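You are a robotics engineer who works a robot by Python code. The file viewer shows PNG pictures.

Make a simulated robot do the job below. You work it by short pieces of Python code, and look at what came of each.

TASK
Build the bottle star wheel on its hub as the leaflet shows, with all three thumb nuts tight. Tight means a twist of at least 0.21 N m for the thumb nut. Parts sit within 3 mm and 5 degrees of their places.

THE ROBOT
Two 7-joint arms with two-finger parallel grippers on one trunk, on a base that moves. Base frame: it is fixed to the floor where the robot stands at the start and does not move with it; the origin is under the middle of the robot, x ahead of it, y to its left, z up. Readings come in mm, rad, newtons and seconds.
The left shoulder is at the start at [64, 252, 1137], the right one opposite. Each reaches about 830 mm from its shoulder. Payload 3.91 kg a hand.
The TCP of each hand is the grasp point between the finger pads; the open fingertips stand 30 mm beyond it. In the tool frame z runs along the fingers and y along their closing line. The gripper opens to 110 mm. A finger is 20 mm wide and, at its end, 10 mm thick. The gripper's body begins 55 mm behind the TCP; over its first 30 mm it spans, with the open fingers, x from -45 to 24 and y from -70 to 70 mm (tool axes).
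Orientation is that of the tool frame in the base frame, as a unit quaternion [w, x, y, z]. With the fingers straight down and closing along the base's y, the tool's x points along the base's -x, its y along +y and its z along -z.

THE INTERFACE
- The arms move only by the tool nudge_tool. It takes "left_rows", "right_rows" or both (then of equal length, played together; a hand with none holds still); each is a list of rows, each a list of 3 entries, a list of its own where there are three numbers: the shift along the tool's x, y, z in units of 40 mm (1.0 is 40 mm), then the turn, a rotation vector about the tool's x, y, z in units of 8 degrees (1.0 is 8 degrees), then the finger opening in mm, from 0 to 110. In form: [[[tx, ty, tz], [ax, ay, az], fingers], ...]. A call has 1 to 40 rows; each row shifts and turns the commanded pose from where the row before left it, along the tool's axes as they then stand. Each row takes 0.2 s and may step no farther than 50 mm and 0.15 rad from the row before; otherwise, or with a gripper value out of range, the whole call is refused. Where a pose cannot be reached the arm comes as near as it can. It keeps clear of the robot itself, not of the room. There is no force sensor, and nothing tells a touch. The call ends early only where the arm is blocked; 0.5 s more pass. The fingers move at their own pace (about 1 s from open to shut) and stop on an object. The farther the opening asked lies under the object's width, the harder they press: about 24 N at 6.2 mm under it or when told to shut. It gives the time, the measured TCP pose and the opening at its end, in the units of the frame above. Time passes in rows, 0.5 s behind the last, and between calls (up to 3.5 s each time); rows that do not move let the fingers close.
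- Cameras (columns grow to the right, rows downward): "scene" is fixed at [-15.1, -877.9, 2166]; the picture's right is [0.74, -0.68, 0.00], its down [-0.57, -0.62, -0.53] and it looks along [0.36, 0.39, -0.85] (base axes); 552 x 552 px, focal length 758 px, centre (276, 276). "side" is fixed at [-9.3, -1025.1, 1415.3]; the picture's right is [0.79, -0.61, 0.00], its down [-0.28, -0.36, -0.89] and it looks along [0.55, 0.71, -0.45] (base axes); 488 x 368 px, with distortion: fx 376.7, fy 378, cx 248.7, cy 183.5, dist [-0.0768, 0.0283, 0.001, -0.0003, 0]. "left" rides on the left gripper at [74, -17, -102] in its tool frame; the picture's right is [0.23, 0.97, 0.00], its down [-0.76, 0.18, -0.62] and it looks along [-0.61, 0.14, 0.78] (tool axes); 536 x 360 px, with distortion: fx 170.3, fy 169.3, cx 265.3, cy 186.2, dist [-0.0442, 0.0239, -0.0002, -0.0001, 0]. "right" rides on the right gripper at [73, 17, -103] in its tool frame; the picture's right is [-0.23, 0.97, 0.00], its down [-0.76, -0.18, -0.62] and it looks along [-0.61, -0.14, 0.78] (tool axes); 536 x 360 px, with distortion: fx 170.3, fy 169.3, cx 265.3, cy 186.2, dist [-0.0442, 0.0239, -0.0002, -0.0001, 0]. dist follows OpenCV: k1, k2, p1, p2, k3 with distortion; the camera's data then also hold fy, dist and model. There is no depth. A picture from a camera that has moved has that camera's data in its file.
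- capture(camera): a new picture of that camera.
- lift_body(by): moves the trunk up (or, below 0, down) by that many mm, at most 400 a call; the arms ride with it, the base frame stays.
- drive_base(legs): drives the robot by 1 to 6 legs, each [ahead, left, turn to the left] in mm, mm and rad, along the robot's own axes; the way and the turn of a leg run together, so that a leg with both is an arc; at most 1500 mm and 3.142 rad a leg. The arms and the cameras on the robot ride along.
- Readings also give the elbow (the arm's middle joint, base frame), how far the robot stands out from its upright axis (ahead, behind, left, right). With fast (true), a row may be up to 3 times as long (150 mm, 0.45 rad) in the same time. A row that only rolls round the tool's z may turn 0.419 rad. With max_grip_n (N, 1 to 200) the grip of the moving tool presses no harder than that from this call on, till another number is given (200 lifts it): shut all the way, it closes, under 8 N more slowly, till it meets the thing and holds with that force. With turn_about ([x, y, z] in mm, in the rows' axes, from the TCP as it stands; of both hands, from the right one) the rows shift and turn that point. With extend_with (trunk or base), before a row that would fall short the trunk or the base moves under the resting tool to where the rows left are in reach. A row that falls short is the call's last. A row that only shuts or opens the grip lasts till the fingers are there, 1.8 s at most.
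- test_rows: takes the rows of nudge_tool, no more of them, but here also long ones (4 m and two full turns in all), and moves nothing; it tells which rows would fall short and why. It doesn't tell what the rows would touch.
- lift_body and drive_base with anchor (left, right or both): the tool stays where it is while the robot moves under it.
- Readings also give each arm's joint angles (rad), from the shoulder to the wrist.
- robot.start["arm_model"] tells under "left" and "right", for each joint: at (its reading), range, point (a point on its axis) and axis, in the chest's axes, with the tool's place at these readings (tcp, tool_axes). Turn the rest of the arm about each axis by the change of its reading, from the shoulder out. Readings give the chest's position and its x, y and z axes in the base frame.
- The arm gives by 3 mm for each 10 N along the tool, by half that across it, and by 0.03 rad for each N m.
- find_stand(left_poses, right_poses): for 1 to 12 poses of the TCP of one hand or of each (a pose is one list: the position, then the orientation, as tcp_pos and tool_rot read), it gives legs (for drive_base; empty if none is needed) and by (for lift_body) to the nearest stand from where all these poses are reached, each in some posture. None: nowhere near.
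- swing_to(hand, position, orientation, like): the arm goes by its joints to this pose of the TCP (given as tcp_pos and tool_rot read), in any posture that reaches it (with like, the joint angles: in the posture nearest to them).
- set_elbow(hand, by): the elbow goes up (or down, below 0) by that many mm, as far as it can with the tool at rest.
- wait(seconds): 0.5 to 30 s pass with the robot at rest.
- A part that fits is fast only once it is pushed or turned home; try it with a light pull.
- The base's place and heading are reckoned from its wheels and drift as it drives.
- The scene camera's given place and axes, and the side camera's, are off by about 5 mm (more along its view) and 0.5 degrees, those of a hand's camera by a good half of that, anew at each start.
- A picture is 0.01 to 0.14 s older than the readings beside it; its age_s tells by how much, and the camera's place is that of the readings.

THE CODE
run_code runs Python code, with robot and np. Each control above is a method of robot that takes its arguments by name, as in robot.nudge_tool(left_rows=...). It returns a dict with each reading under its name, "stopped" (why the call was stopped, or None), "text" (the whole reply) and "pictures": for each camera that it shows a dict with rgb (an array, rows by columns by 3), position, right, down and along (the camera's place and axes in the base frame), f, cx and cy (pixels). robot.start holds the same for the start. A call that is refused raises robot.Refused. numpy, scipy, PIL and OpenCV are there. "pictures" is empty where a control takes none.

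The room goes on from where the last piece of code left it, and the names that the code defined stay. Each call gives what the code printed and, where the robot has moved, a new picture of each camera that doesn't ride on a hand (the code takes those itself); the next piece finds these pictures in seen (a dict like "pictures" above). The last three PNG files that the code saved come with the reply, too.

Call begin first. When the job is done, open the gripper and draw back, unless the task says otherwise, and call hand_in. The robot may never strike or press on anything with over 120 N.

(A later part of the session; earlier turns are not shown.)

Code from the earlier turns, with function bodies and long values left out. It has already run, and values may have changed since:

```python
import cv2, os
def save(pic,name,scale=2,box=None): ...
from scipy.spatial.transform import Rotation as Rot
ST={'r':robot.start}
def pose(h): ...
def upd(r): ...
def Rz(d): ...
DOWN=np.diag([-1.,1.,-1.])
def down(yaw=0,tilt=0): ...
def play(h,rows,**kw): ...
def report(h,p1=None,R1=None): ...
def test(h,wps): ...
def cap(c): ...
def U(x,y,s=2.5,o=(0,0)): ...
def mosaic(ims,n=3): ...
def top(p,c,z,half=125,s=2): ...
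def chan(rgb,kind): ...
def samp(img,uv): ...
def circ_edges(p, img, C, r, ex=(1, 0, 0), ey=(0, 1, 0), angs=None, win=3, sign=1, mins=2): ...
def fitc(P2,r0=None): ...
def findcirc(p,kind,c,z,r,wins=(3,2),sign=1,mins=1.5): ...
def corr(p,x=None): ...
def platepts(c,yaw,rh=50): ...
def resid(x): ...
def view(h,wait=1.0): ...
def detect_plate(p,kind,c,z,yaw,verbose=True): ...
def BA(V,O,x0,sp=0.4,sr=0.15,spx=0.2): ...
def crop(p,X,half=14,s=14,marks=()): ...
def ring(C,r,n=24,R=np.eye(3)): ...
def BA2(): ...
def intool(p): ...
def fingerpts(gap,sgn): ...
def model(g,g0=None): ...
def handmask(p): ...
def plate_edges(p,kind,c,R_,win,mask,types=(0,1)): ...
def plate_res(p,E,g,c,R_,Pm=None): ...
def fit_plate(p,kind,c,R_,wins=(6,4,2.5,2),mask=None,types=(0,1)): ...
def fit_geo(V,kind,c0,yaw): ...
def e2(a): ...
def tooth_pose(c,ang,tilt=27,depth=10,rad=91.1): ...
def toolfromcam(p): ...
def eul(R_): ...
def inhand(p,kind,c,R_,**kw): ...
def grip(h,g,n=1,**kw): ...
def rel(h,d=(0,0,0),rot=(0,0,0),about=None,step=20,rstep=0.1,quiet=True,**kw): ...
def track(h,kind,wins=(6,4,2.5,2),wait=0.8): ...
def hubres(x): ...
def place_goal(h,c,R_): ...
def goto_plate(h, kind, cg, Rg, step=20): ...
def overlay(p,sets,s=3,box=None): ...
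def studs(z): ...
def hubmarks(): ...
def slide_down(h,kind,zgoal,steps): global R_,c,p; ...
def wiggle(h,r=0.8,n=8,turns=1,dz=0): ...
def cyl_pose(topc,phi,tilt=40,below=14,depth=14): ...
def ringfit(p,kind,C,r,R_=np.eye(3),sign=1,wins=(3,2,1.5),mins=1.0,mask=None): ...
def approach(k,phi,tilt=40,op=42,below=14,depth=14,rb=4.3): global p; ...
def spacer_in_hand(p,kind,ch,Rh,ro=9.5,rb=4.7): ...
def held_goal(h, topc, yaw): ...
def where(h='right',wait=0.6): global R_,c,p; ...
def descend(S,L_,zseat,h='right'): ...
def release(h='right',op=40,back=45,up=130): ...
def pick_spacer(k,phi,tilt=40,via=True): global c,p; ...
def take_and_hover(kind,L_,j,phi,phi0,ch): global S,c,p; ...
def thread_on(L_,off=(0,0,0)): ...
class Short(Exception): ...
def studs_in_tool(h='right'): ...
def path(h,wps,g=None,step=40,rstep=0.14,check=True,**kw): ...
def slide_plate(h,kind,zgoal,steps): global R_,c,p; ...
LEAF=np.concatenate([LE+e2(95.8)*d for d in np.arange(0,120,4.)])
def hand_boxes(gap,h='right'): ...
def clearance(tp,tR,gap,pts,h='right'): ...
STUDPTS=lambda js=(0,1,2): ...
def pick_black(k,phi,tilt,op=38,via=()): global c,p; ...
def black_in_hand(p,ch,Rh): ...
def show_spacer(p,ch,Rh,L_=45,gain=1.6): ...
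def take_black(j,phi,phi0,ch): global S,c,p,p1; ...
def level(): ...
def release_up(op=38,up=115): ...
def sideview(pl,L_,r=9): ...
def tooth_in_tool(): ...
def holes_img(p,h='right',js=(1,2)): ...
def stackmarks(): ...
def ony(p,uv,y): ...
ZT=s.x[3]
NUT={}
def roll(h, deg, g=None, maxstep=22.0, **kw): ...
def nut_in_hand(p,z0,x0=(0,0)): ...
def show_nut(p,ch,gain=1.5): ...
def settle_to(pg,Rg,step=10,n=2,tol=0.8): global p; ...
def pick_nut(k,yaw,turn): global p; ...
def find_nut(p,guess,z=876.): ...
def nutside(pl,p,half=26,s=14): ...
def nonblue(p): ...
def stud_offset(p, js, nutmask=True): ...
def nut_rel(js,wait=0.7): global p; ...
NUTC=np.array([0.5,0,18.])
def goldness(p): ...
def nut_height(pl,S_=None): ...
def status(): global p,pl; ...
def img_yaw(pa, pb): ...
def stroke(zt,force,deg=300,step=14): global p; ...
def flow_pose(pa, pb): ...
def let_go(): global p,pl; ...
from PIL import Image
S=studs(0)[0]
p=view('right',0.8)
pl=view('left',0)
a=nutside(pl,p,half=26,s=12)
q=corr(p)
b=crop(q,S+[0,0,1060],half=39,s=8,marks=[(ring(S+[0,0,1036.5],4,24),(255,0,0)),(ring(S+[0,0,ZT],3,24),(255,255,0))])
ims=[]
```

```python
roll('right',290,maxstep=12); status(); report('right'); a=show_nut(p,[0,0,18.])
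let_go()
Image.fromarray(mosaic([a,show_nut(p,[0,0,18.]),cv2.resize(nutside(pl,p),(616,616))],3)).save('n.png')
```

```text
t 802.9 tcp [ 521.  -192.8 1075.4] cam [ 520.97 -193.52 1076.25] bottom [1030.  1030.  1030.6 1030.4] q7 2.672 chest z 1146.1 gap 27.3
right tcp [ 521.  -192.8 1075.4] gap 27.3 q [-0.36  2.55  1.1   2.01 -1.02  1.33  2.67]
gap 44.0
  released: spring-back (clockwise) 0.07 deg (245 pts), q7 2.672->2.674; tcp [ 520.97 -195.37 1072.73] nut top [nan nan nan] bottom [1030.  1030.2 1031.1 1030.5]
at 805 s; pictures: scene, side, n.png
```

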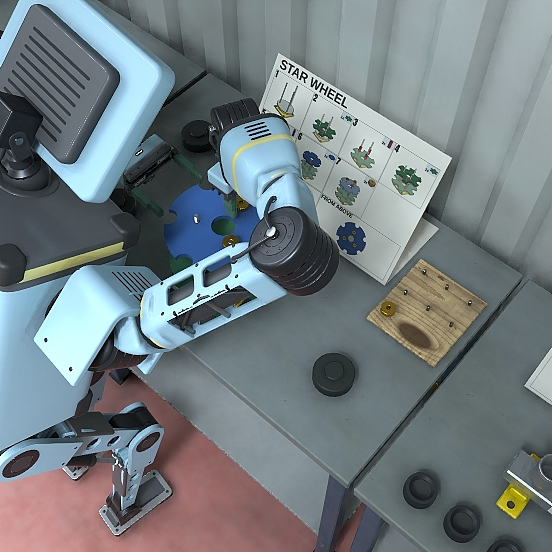

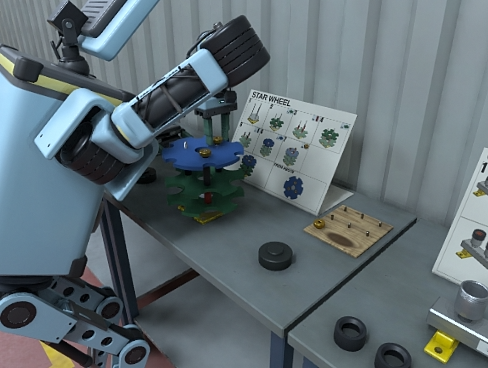

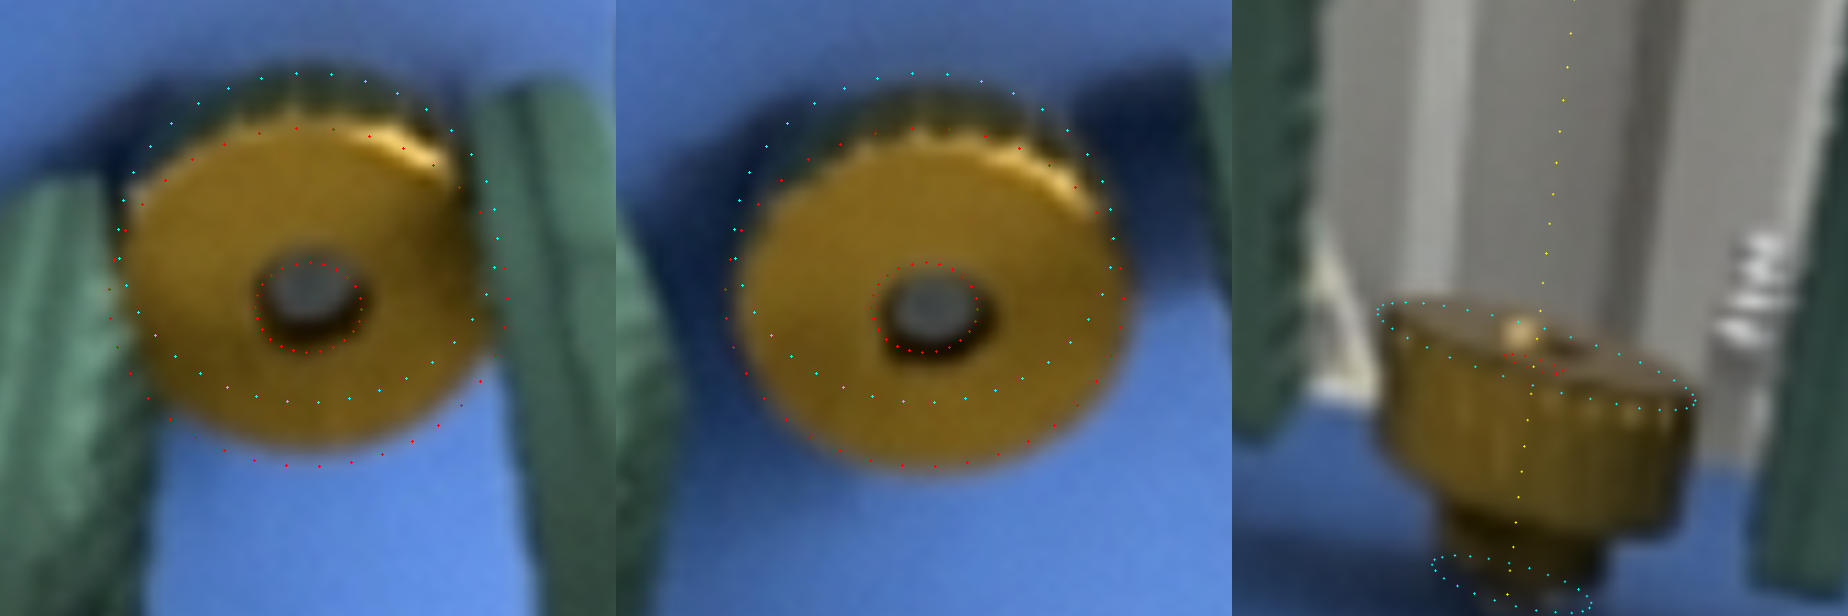

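```python
def nutlow(pl): 
    return crop(corr(pl),S+[0,0,1046],half=24,s=9,marks=[(np.array([S+[0,0,z] for z in range(1036,1070,2)]),(255,255,0)),(ring(S+[0,0,1036.5],8,24),(0,255,255)),(ring(S+[0,0,1053],15,36),(255,0,0))])
ims=[nutlow(pl)]
for zt in (1073.5,1072.5,1071.8):
    stroke(zt,12,deg=290); ims.append(nutlow(pl))
Image.fromarray(mosaic(ims,2)).save('n.png'); report('right')
```

```text
gap 34.6
gap 29.3
gap 44.4
  released: spring-back (clockwise) -0.00 deg (258 pts), q7 2.672->2.672; tcp [ 520.53 -194.1  1072.75] nut top [nan nan nan] bottom [1030.3 1031.4 1031.4 1031.4]
gap 33.2
gap 28.1
gap 43.5
  released: spring-back (clockwise) 0.01 deg (247 pts), q7 2.67->2.669; tcp [ 521.37 -194.03 1072.37] nut top [nan nan nan] bottom [1031.4 1030.2 1031.4 1031.4]
gap 33.7
gap 29.5
gap 44.3
  released: spring-back (clockwise) 0.01 deg (233 pts), q7 2.677->2.676; tcp [ 521.24 -193.52 1072.43] nut top [nan nan nan] bottom [1031.4 1031.4 1031.4 1030.8]
right tcp [ 521.4 -193.6 1071. ] gap 44.3 q [-0.37  2.55  1.09  2.02 -1.03  1.31  2.68]
at 847 s; pictures: scene, side, n.png
```

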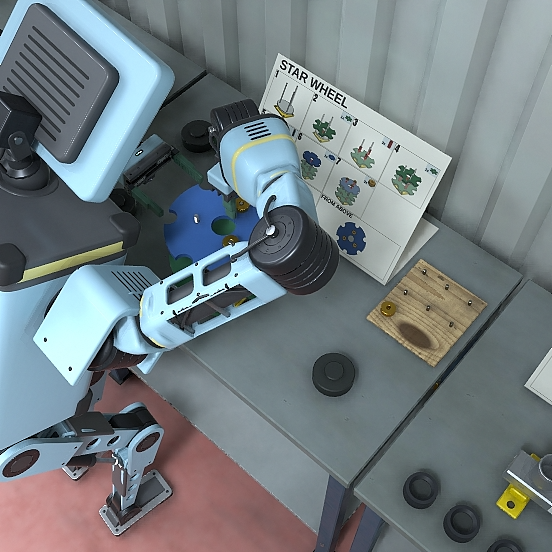

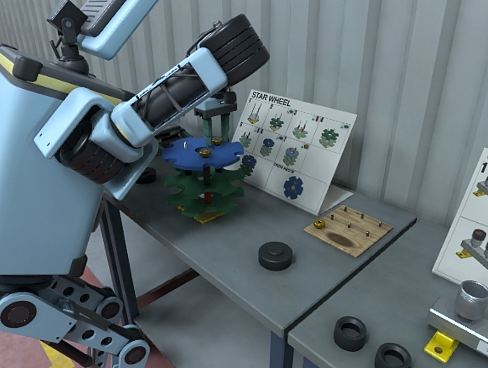

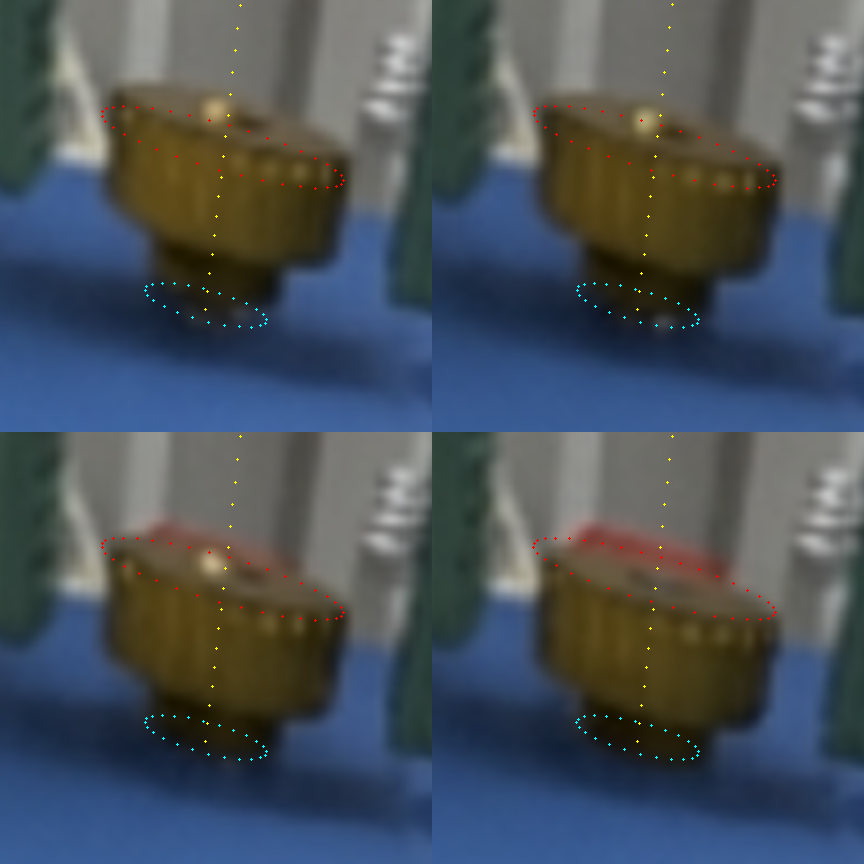

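```python
def tighten(zt=1071.,deg=280,inc=14,slipdeg=56):
    global p,pl
    q7=ST['r']['right_joint angles'][6]
    roll('right',np.degrees(-2.28-q7),g=44,maxstep=23); p=view('right',0.6); tp,tR=toolfromcam(p); tp=0.6*tp+0.4*p['tp']
    d=np.r_[0.6*(S-tp)[:2],zt-tp[2]]; rel('right',d,step=3)
    grip('right',33,max_grip_n=200); grip('right',0,max_grip_n=200); upd(robot.wait(seconds=0.6)); g0=ST['r']['right_finger_gap']; assert 26<g0<31.5
    gaps=[g0]; first=None
    for i in range(int(deg/inc)):
        r=roll('right',inc,maxstep=inc/2); gaps.append(r['right_finger_gap'])
        if first is None and abs(gaps[-1]-gaps[-2])>0.5 and i>0: first=i
        if first is not None and (i-first)*inc>=slipdeg and np.ptp(gaps[-4:])>1.0: break
        if r['right_tcp_pos'][2]<1068.3: print('low',r['right_tcp_pos']); break
    print('gaps',gaps,'first',first); print('tcp',ST['r']['right_tcp_pos'])
    return let_go()
tighten()
ims.append(nutlow(pl)); Image.fromarray(mosaic(ims[-2:],2)).save('n.png')
```

```text
gap 33.4
gap 28.5
gaps [28.5, 28.5, 28.5, 28.5, 28.5, 28.5, 28.5, 28.5, 28.5, 28.5, 28.5, 28.5, 28.5, 28.5, 28.5, 28.5, 28.4, 28.4, 28.4, 28.4, 28.4] first None
tcp [521.3, -194.8, 1070.1]
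gap 43.6
  released: spring-back (clockwise) -0.00 deg (267 pts), q7 2.608->2.606; tcp [ 521.23 -193.94 1071.13] nut top [nan nan nan] bottom [1031.4 1031.4 1031.4 1030.1]
at 871 s; pictures: scene, side, n.png
```

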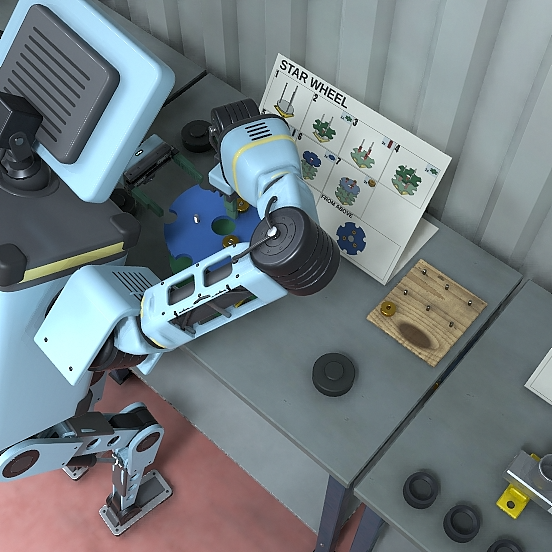

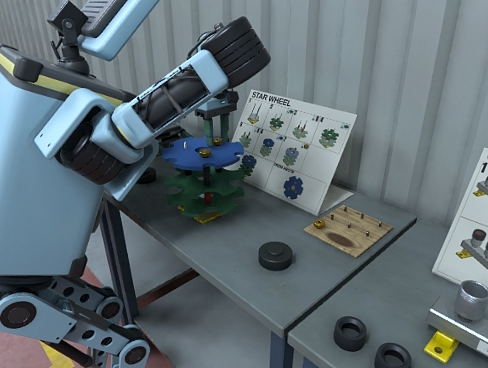

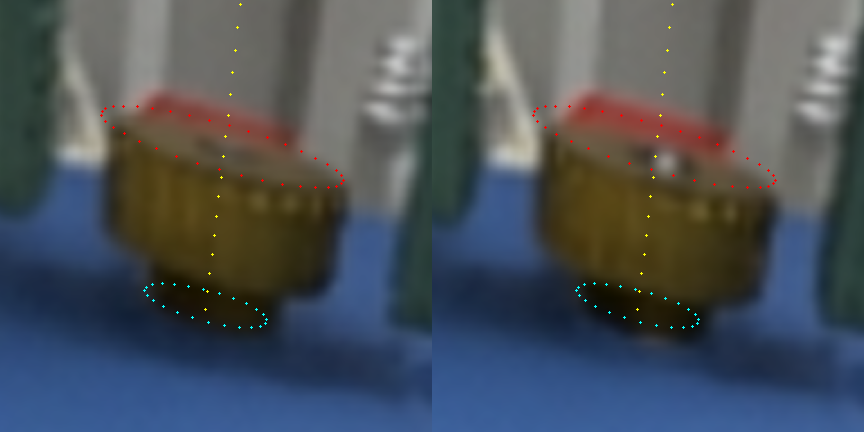

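```python
tighten()
ims.append(nutlow(pl)); Image.fromarray(mosaic(ims[-2:],2)).save('n.png')
```

```text
gap 32.6
gap 27.2
gaps [27.2, 27.2, 27.2, 27.3, 27.1, 27.5, 27.2, 27.2, 28.7, 29.7, 28.4, 28.1, 29.4] first 7
tcp [522.7, -192.7, 1071.7]
gap 44.4
  released: spring-back (clockwise) 0.48 deg (155 pts), q7 0.684->0.693; tcp [ 521.14 -194.02 1069.87] nut top [nan nan nan] bottom [1031.4 1031.4 1030.6 1031.4]
at 888 s; pictures: scene, side, n.png
```

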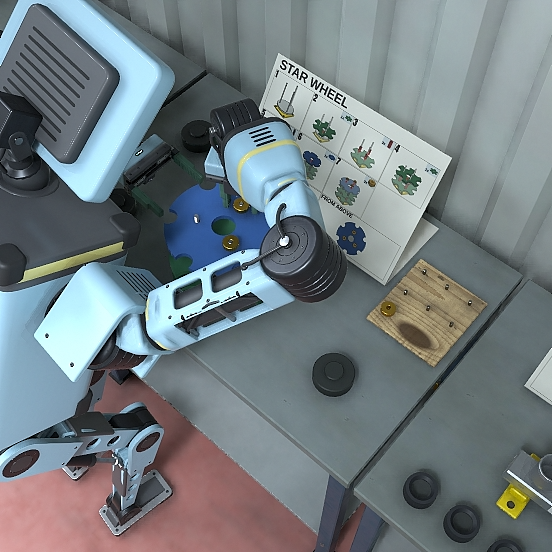

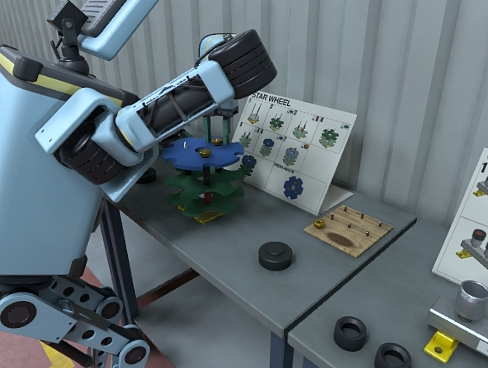

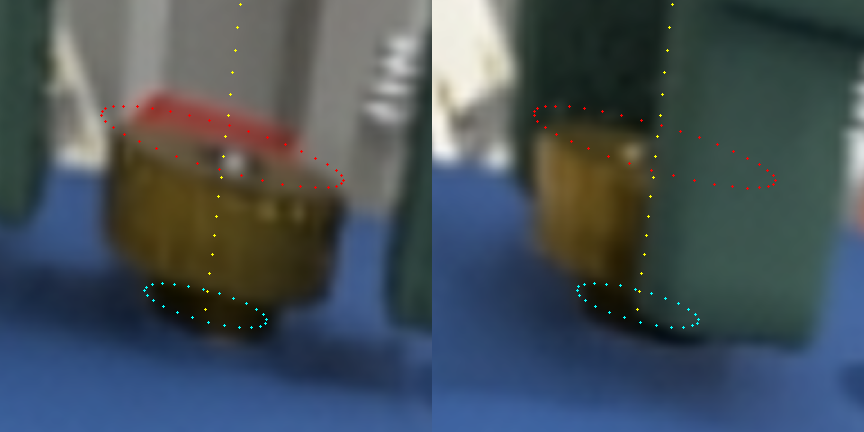

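```python
rel('right',(0,0,54),step=14); pl=view('left',0.5); a=nutlow(pl)
tp,tR=pose('right'); yaw=np.degrees(np.arctan2(-tR[1,0],-tR[0,0]))%360; print('yaw',yaw)
wps=[((540,-380,1125),down(250,0)),((600,-480,1050),down(272,0)),((650.4,-475.2,945),down(272,0))]
for (a_,Ra) in wps: print(np.round(clearance(np.array(a_),Ra,44,LEAF).min()))
path('right',wps,g=44)
p=view('right',1.0); save(p,'r.png')
print(find_nut(p,NUT['n0']),toolfromcam(p)[0])
b=show_nut(p,(np.array(NUT['n0'])-toolfromcam(p)[0])@toolfromcam(p)[1])
Image.fromarray(mosaic([cv2.resize(a,(616,616)),b],2)).save('n.png')
```

```text
yaw 212.0483164724998
211.0
135.0
48.0
right tcp [ 653.  -476.7  944.2] gap 44.4 q [-0.78  2.14  1.09  1.47 -1.38  1.38 -1.19] err [ 2.6 -1.5 -0.8] rot [-0.16 -0.33 -0.22]
(array([ 649.73, -473.2 ,  876.  ]), 0.97) [ 651.89 -477.28  944.35]
at 895 s; pictures: scene, side, r.png, n.png
```

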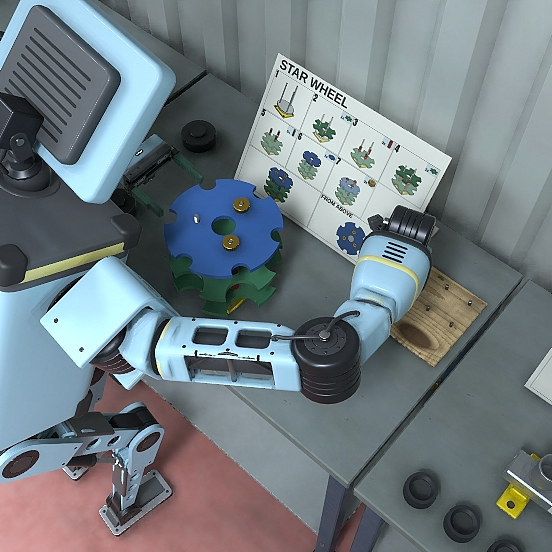

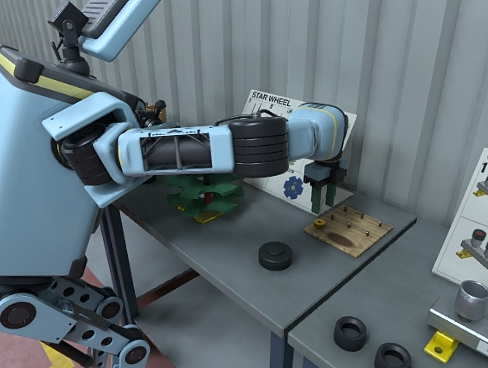

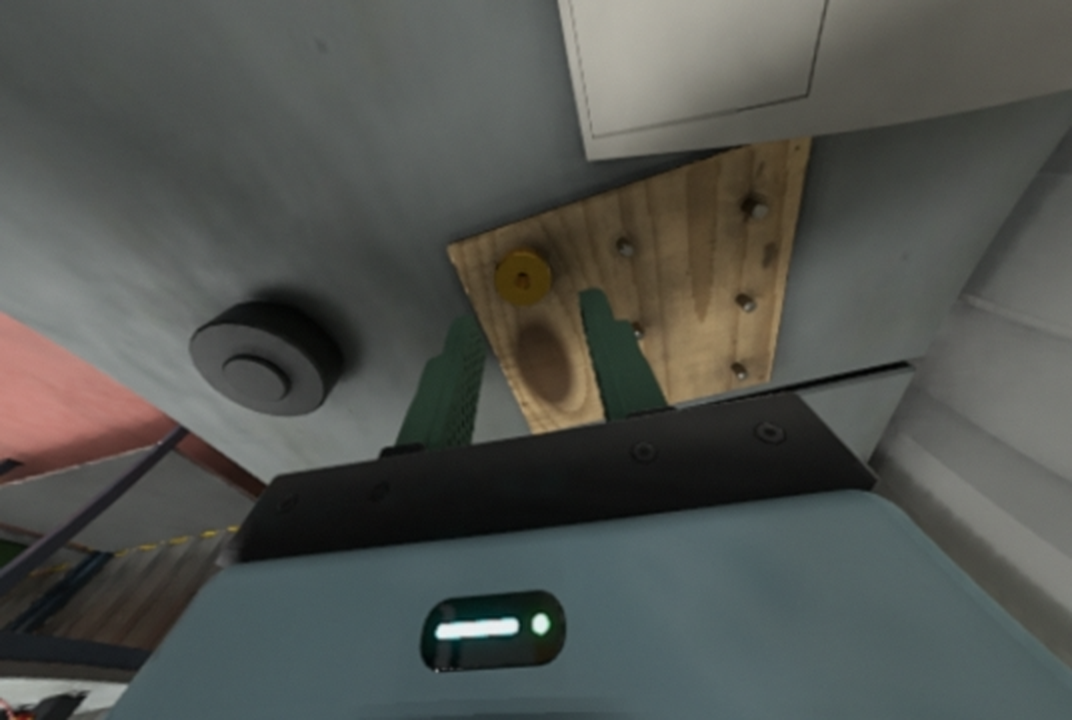

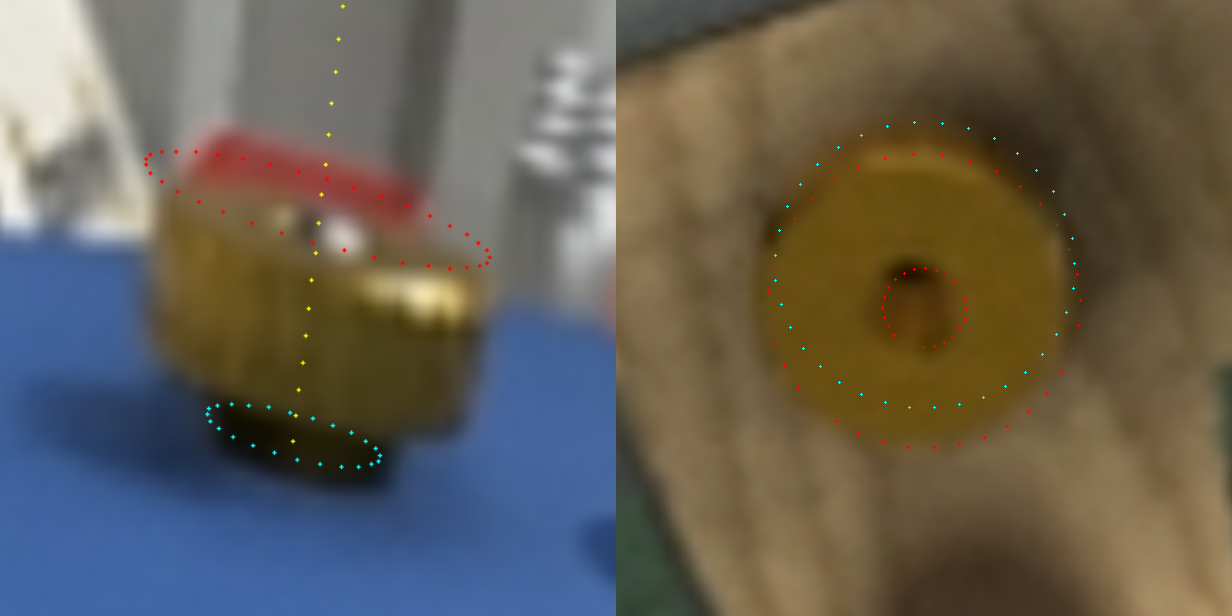

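```python
NUT['n0'][:2]=[649.6,-475.1]
settle_to(np.r_[NUT['n0'][:2],915],down(272,0),n=1); 
a=show_nut(p,(np.array(NUT['n0'])-toolfromcam(p)[0])@toolfromcam(p)[1]); print(find_nut(p,NUT['n0']))
settle_to(np.r_[NUT['n0'][:2],894.3],down(272,0),step=5); print(find_nut(p,NUT['n0']))
Image.fromarray(mosaic([a,show_nut(p,[0,0,18.])],2)).save('n.png'); save(p,'r.png')
```

```text
at [ 649.52 -474.07  916.27] goal [ 649.6 -475.1  915. ]
(array([ 650.6 , -472.77,  876.  ]), 0.97)
at [ 649.24 -474.4   895.08] goal [ 649.6 -475.1  894.3]
(array([ 650.27, -472.43,  876.  ]), 0.96)
at 898 s; pictures: scene, side, n.png, r.png
```

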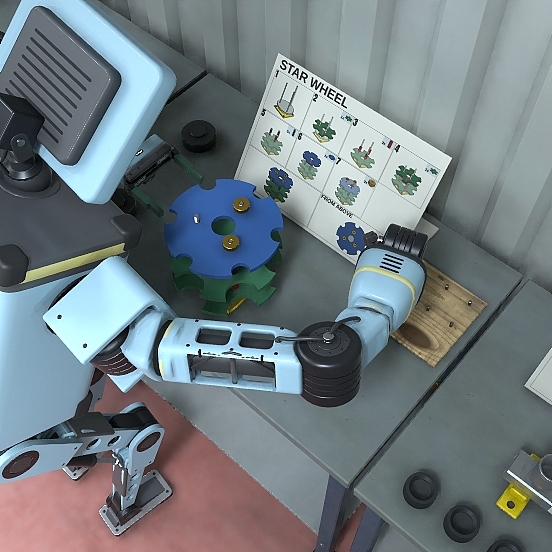

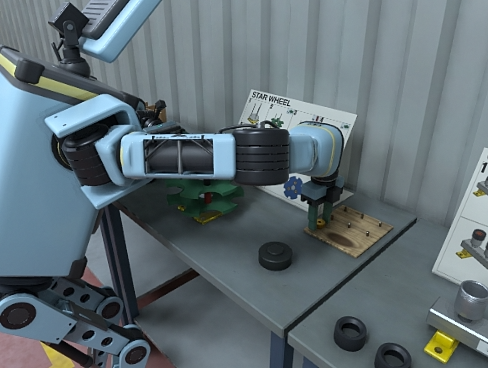

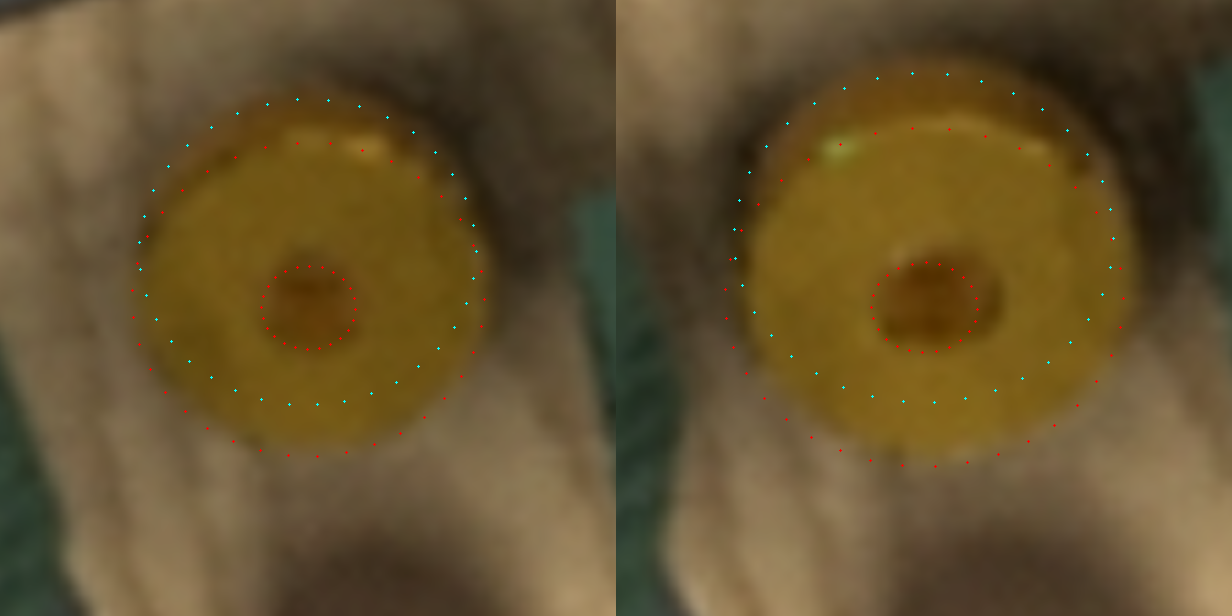

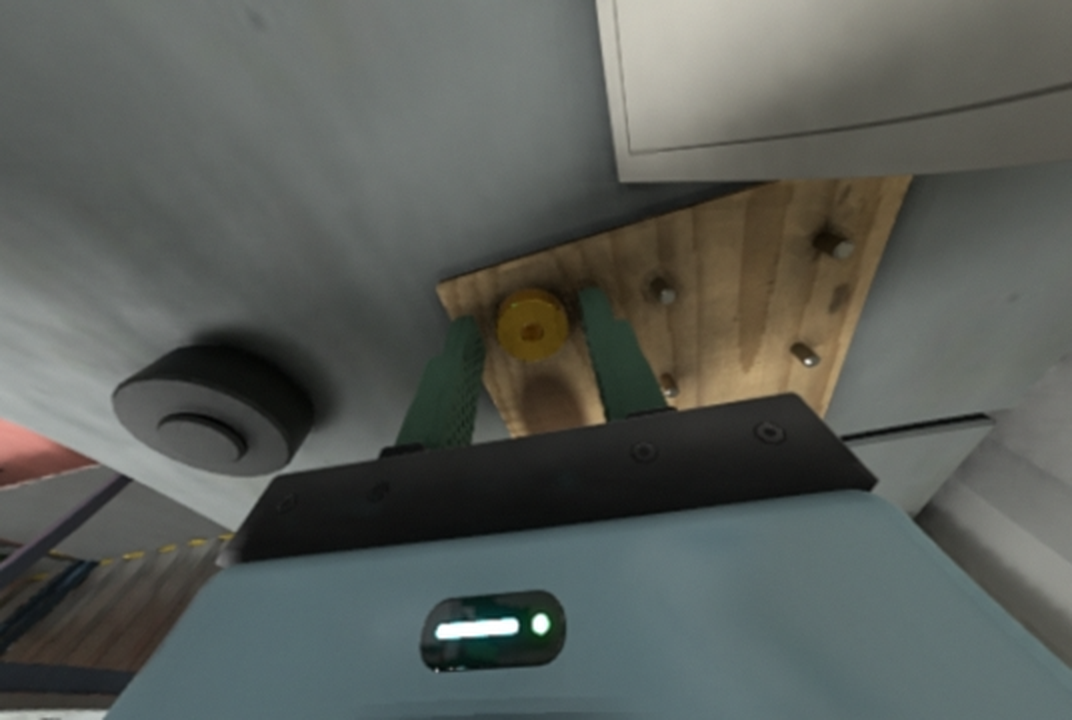

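```python
rel('right',(0.8,0.2,-0.5),step=3)
grip('right',33); grip('right',0,max_grip_n=200); p=view('right',0.5); a=show_nut(p,[0,0,18.])
assert 26<p['gap']<31.5
rel('right',(0,0,45),step=10); p=view('right',0.6); print(p['gap'])
Image.fromarray(mosaic([a,show_nut(p,[0,0,18.])],2)).save('n.png'); save(p,'r.png')
```

```text
gap 33.1
gap 29.0
29.0
at 903 s; pictures: scene, side, n.png, r.png
```

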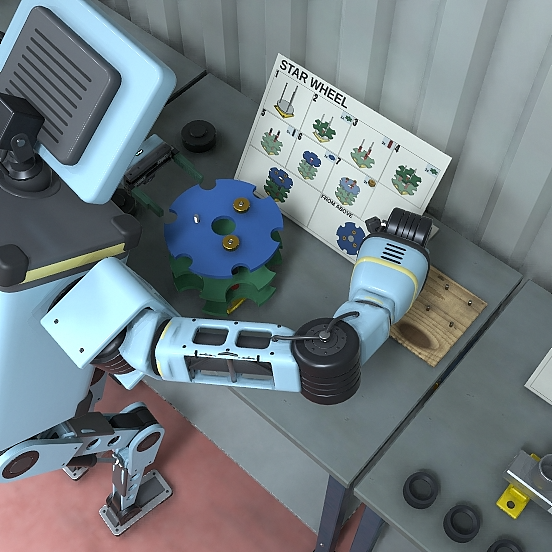

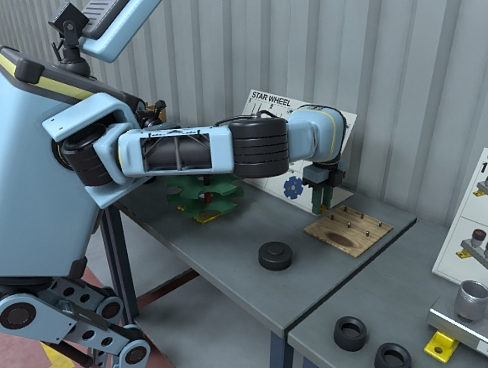

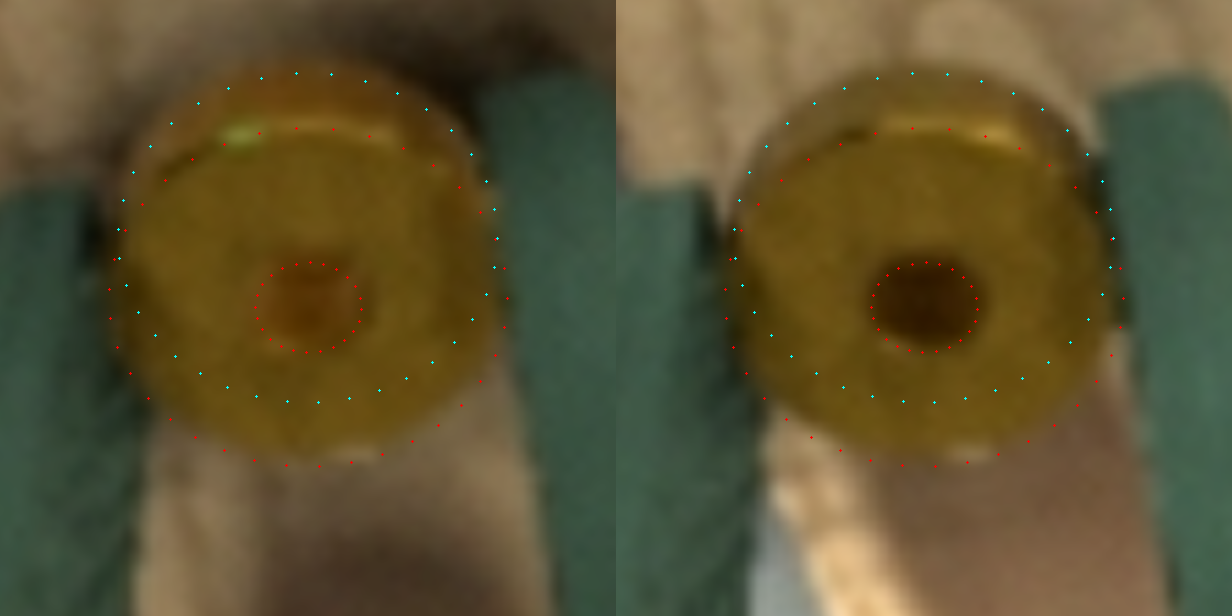

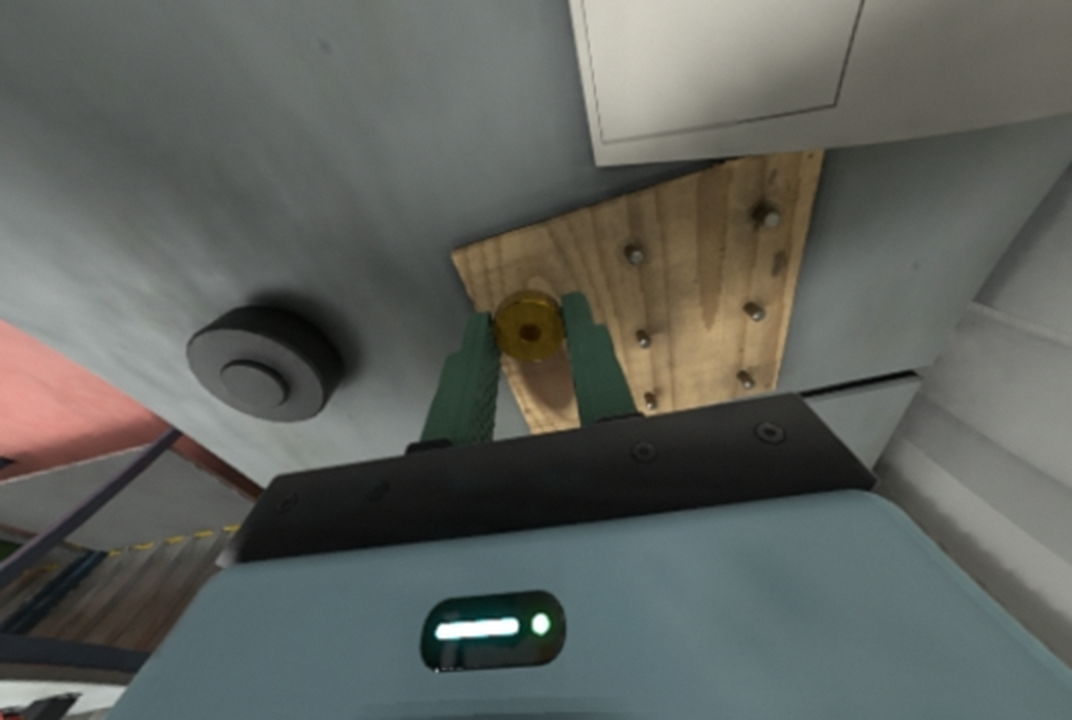

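```python
S=studs(0)[1]; print(S)
wps=[((610,-480,1020),down(275,0)),((540,-380,1125),down(295,0)),((S[0],S[1],1122),down(335,0))]
path('right',wps)
q7=ST['r']['right_joint angles'][6]; print(q7)
roll('right',np.degrees(-2.33-q7),maxstep=15); report('right')
p=view('right',0.8); save(p,'r.png'); pl=view('left',0); save(pl,'l.png'); print(toolfromcam(p)[0],p['gap'])
print(robot.test_rows(right_rows=[[[0,0,48/40/2],[0,0,0],0.]]*2+[[[0,0,0],[0,0,290/14/8],0.]]*14+[[[0,0,0],[0,0,-290/14/8],0.]]*14)['text'])
```

```text
[ 441.93 -159.03    0.  ]
right tcp [ 443.4 -158.2 1120.6] gap 29.0 q [-0.43  2.56  1.46  2.14 -0.96  1.52 -1.19] err [ 1.47  0.83 -1.4 ] rot [-0.42  0.21 -0.41]
-1.194
right tcp [ 443.4 -157.9 1121. ] gap 29.0 q [-0.61  2.55  1.66  2.14 -1.03  1.65 -2.25]
[ 443.47 -158.19 1120.57] 29.0
every row is in reach
at 908 s; pictures: scene, side, r.png, l.png
```

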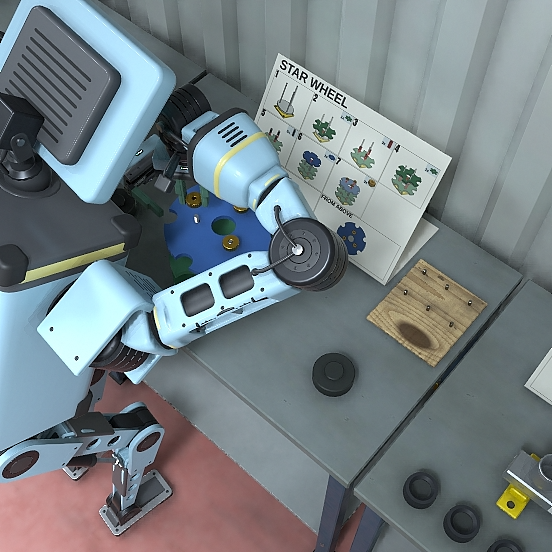

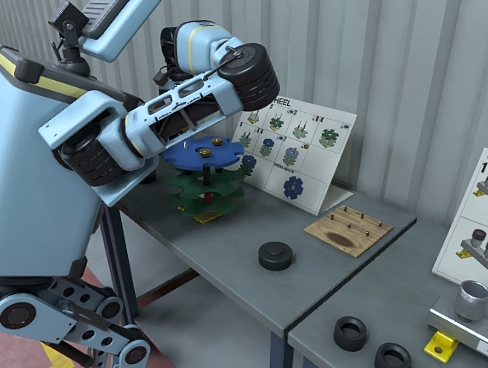

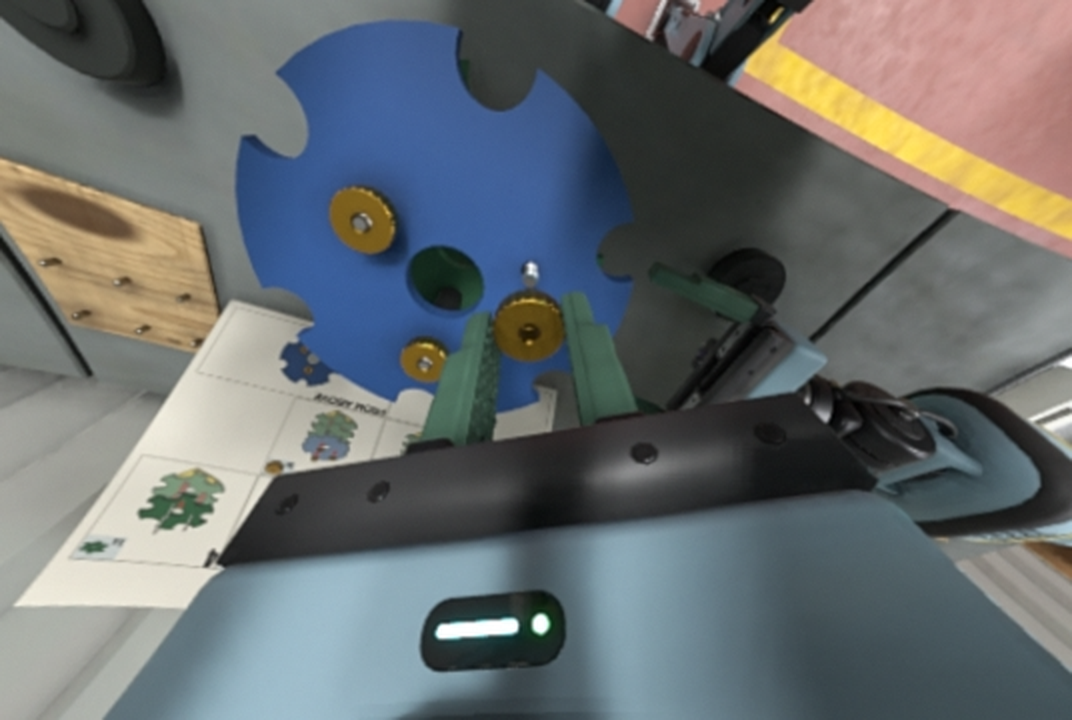

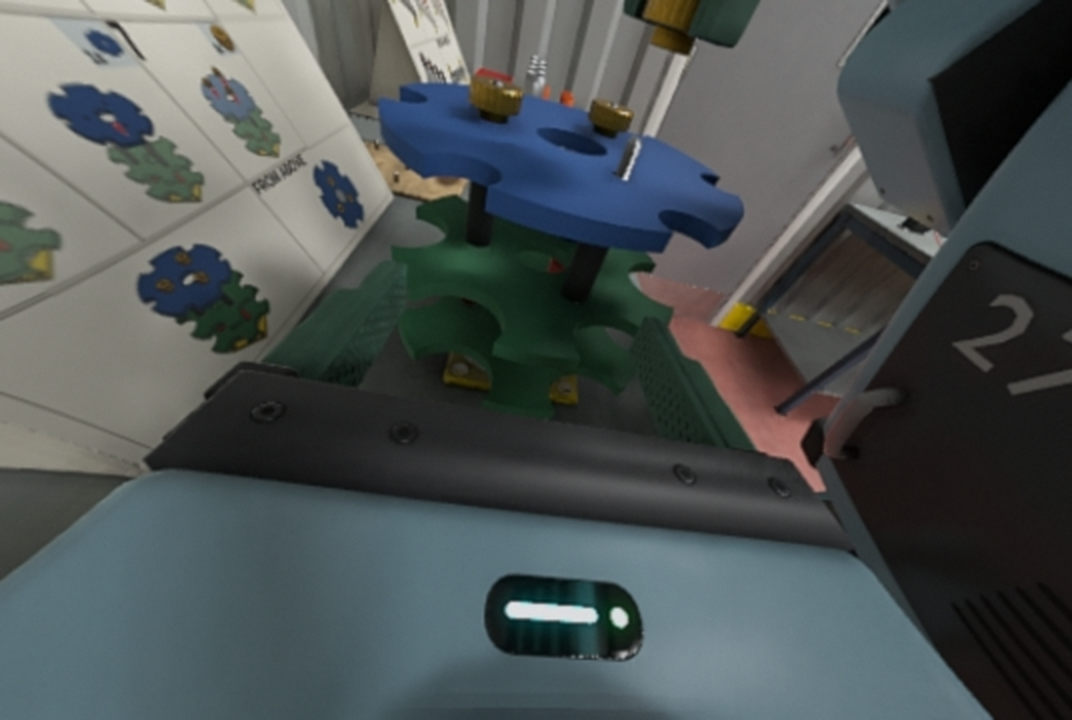

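```python
e=nut_rel((1,))
tp,tR=toolfromcam(p); e0=(tp+tR@NUTC-S)
rel('right',np.r_[-0.5*(e[:2]+e0[:2]),1097-tp[2]],np.degrees(Rot.from_matrix(Rz(np.degrees(np.arctan2(-tR[1,0],-tR[0,0])))@DOWN@tR.T).as_rotvec()),step=6)
e=nut_rel((1,)); pl=view('left',0); print(toolfromcam(p)[0],p['tp'])
a=nutside(pl,p,half=39,s=8)
q=corr(p); b=crop(q,S+[0,0,1060],half=39,s=8,marks=[(ring(S+[0,0,1036.5],4,24),(255,0,0)),(ring(S+[0,0,ZT],3,24),(255,255,0))])
Image.fromarray(mosaic([a,b],2)).save('n.png')
report('right')
```

```text
t 909.0 nut top [   2.81    0.28 1102.71] (stud shift [-1.71  0.21 -0.13], 21) tilt [-0.24 -0.06] q7 -2.246
t 910.9 nut top [  -0.91    0.08 1080.68] (stud shift [0. 0. 0.], 0) tilt [-0.21 -0.13] q7 -2.222
[ 441.48 -158.58 1098.67] [ 442.8 -158.9 1098.4]
right tcp [ 442.8 -158.9 1098.4] gap 29.0 q [-0.65  2.54  1.64  2.18 -1.08  1.61 -2.22]
at 911 s; pictures: scene, side, n.png
```

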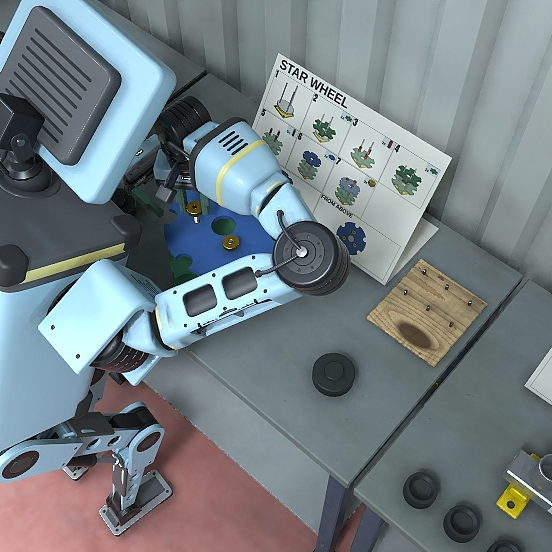

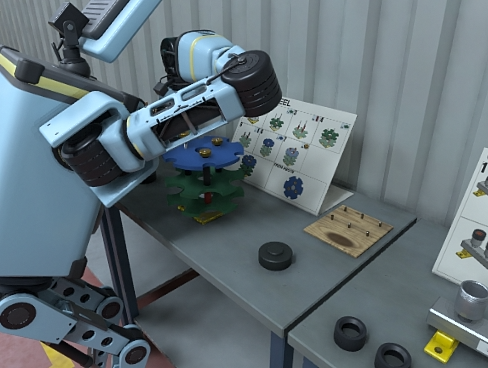

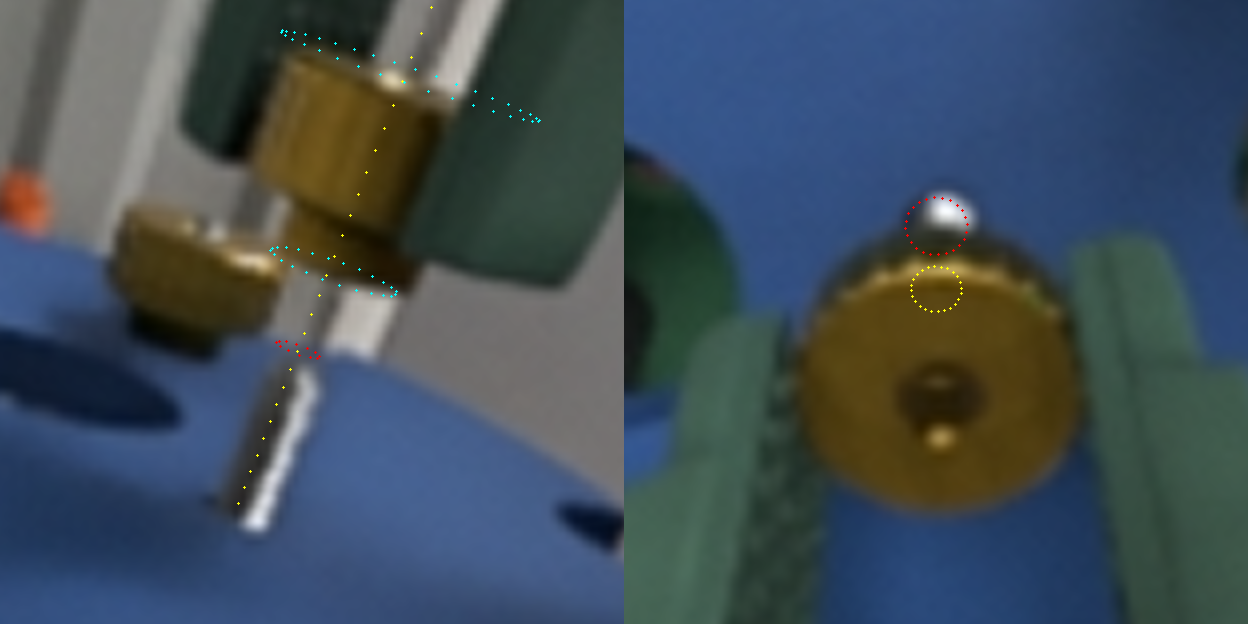

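```python
rel('right',(0.7,0.2,-7),step=3)
e=nut_rel((1,)); pl=view('left',0); print(toolfromcam(p)[0],p['tp'])
a=nutside(pl,p,half=39,s=8)
q=corr(p); b=crop(q,S+[0,0,1060],half=39,s=8,marks=[(ring(S+[0,0,1036.5],4,24),(255,0,0)),(ring(S+[0,0,ZT],3,24),(255,255,0))])
Image.fromarray(mosaic([a,b],2)).save('n.png')
```

```text
t 912.5 nut top [   0.23   -0.29 1072.78] (stud shift [0. 0. 0.], 0) tilt [-0.21 -0.13] q7 -2.22
[ 442.61 -158.96 1090.77] [ 442.8 -158.5 1092.4]
at 913 s; pictures: scene, side, n.png
```

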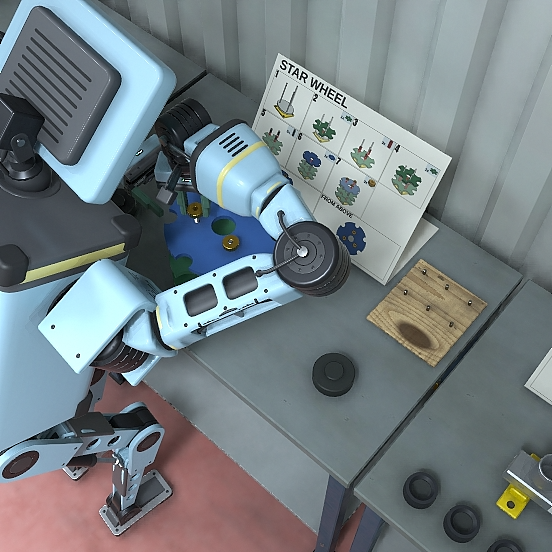

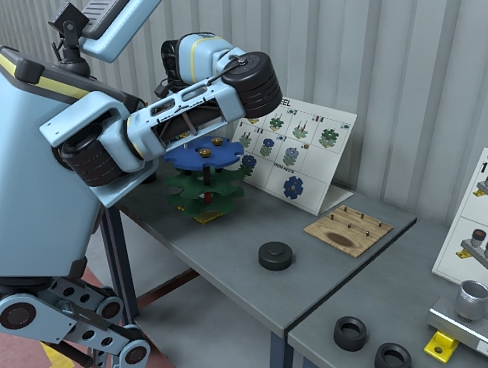

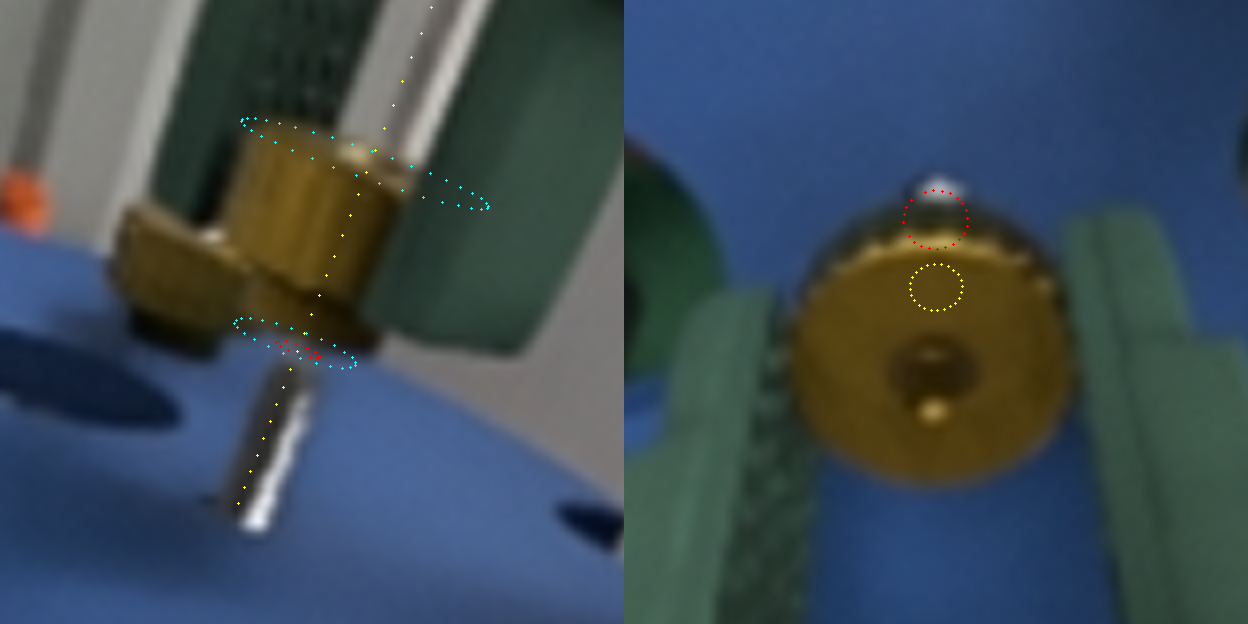

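```python
ims=[]
for dz in (-4,-4,-4):
    z0=0.5*(toolfromcam(p)[0][2]+p['tp'][2])
    rel('right',(0,0.1,dz),step=2); status(); ims.append(nutside(pl,p,half=39,s=5)); ims.append(cv2.resize(show_nut(p,[0,0,18.]),(390,390)))
    if z0-0.5*(toolfromcam(p)[0][2]+p['tp'][2])<2: print('held up'); break
Image.fromarray(mosaic(ims[0::2]+ims[1::2],len(ims)//2)).save('n.png')
```

```text
t 914.0 tcp [ 443.3 -157.8 1087. ] cam [ 442.58 -157.69 1086.91] bottom [1052.1 1052.4 1052.9 1052.9] q7 -2.218 chest z 1142.0 gap 29.0
t 915.6 tcp [ 442.5 -157.4 1083.1] cam [ 444.   -157.98 1083.19] bottom [1049.2 1049.2 1049.1 1049. ] q7 -2.215 chest z 1142.0 gap 29.0
t 917.1 tcp [ 443.  -158.2 1079.3] cam [ 442.67 -158.   1079.1 ] bottom [1045.7 1045.6 1045.8 1045.7] q7 -2.213 chest z 1142.0 gap 29.0
at 917 s; pictures: scene, side, n.png
```

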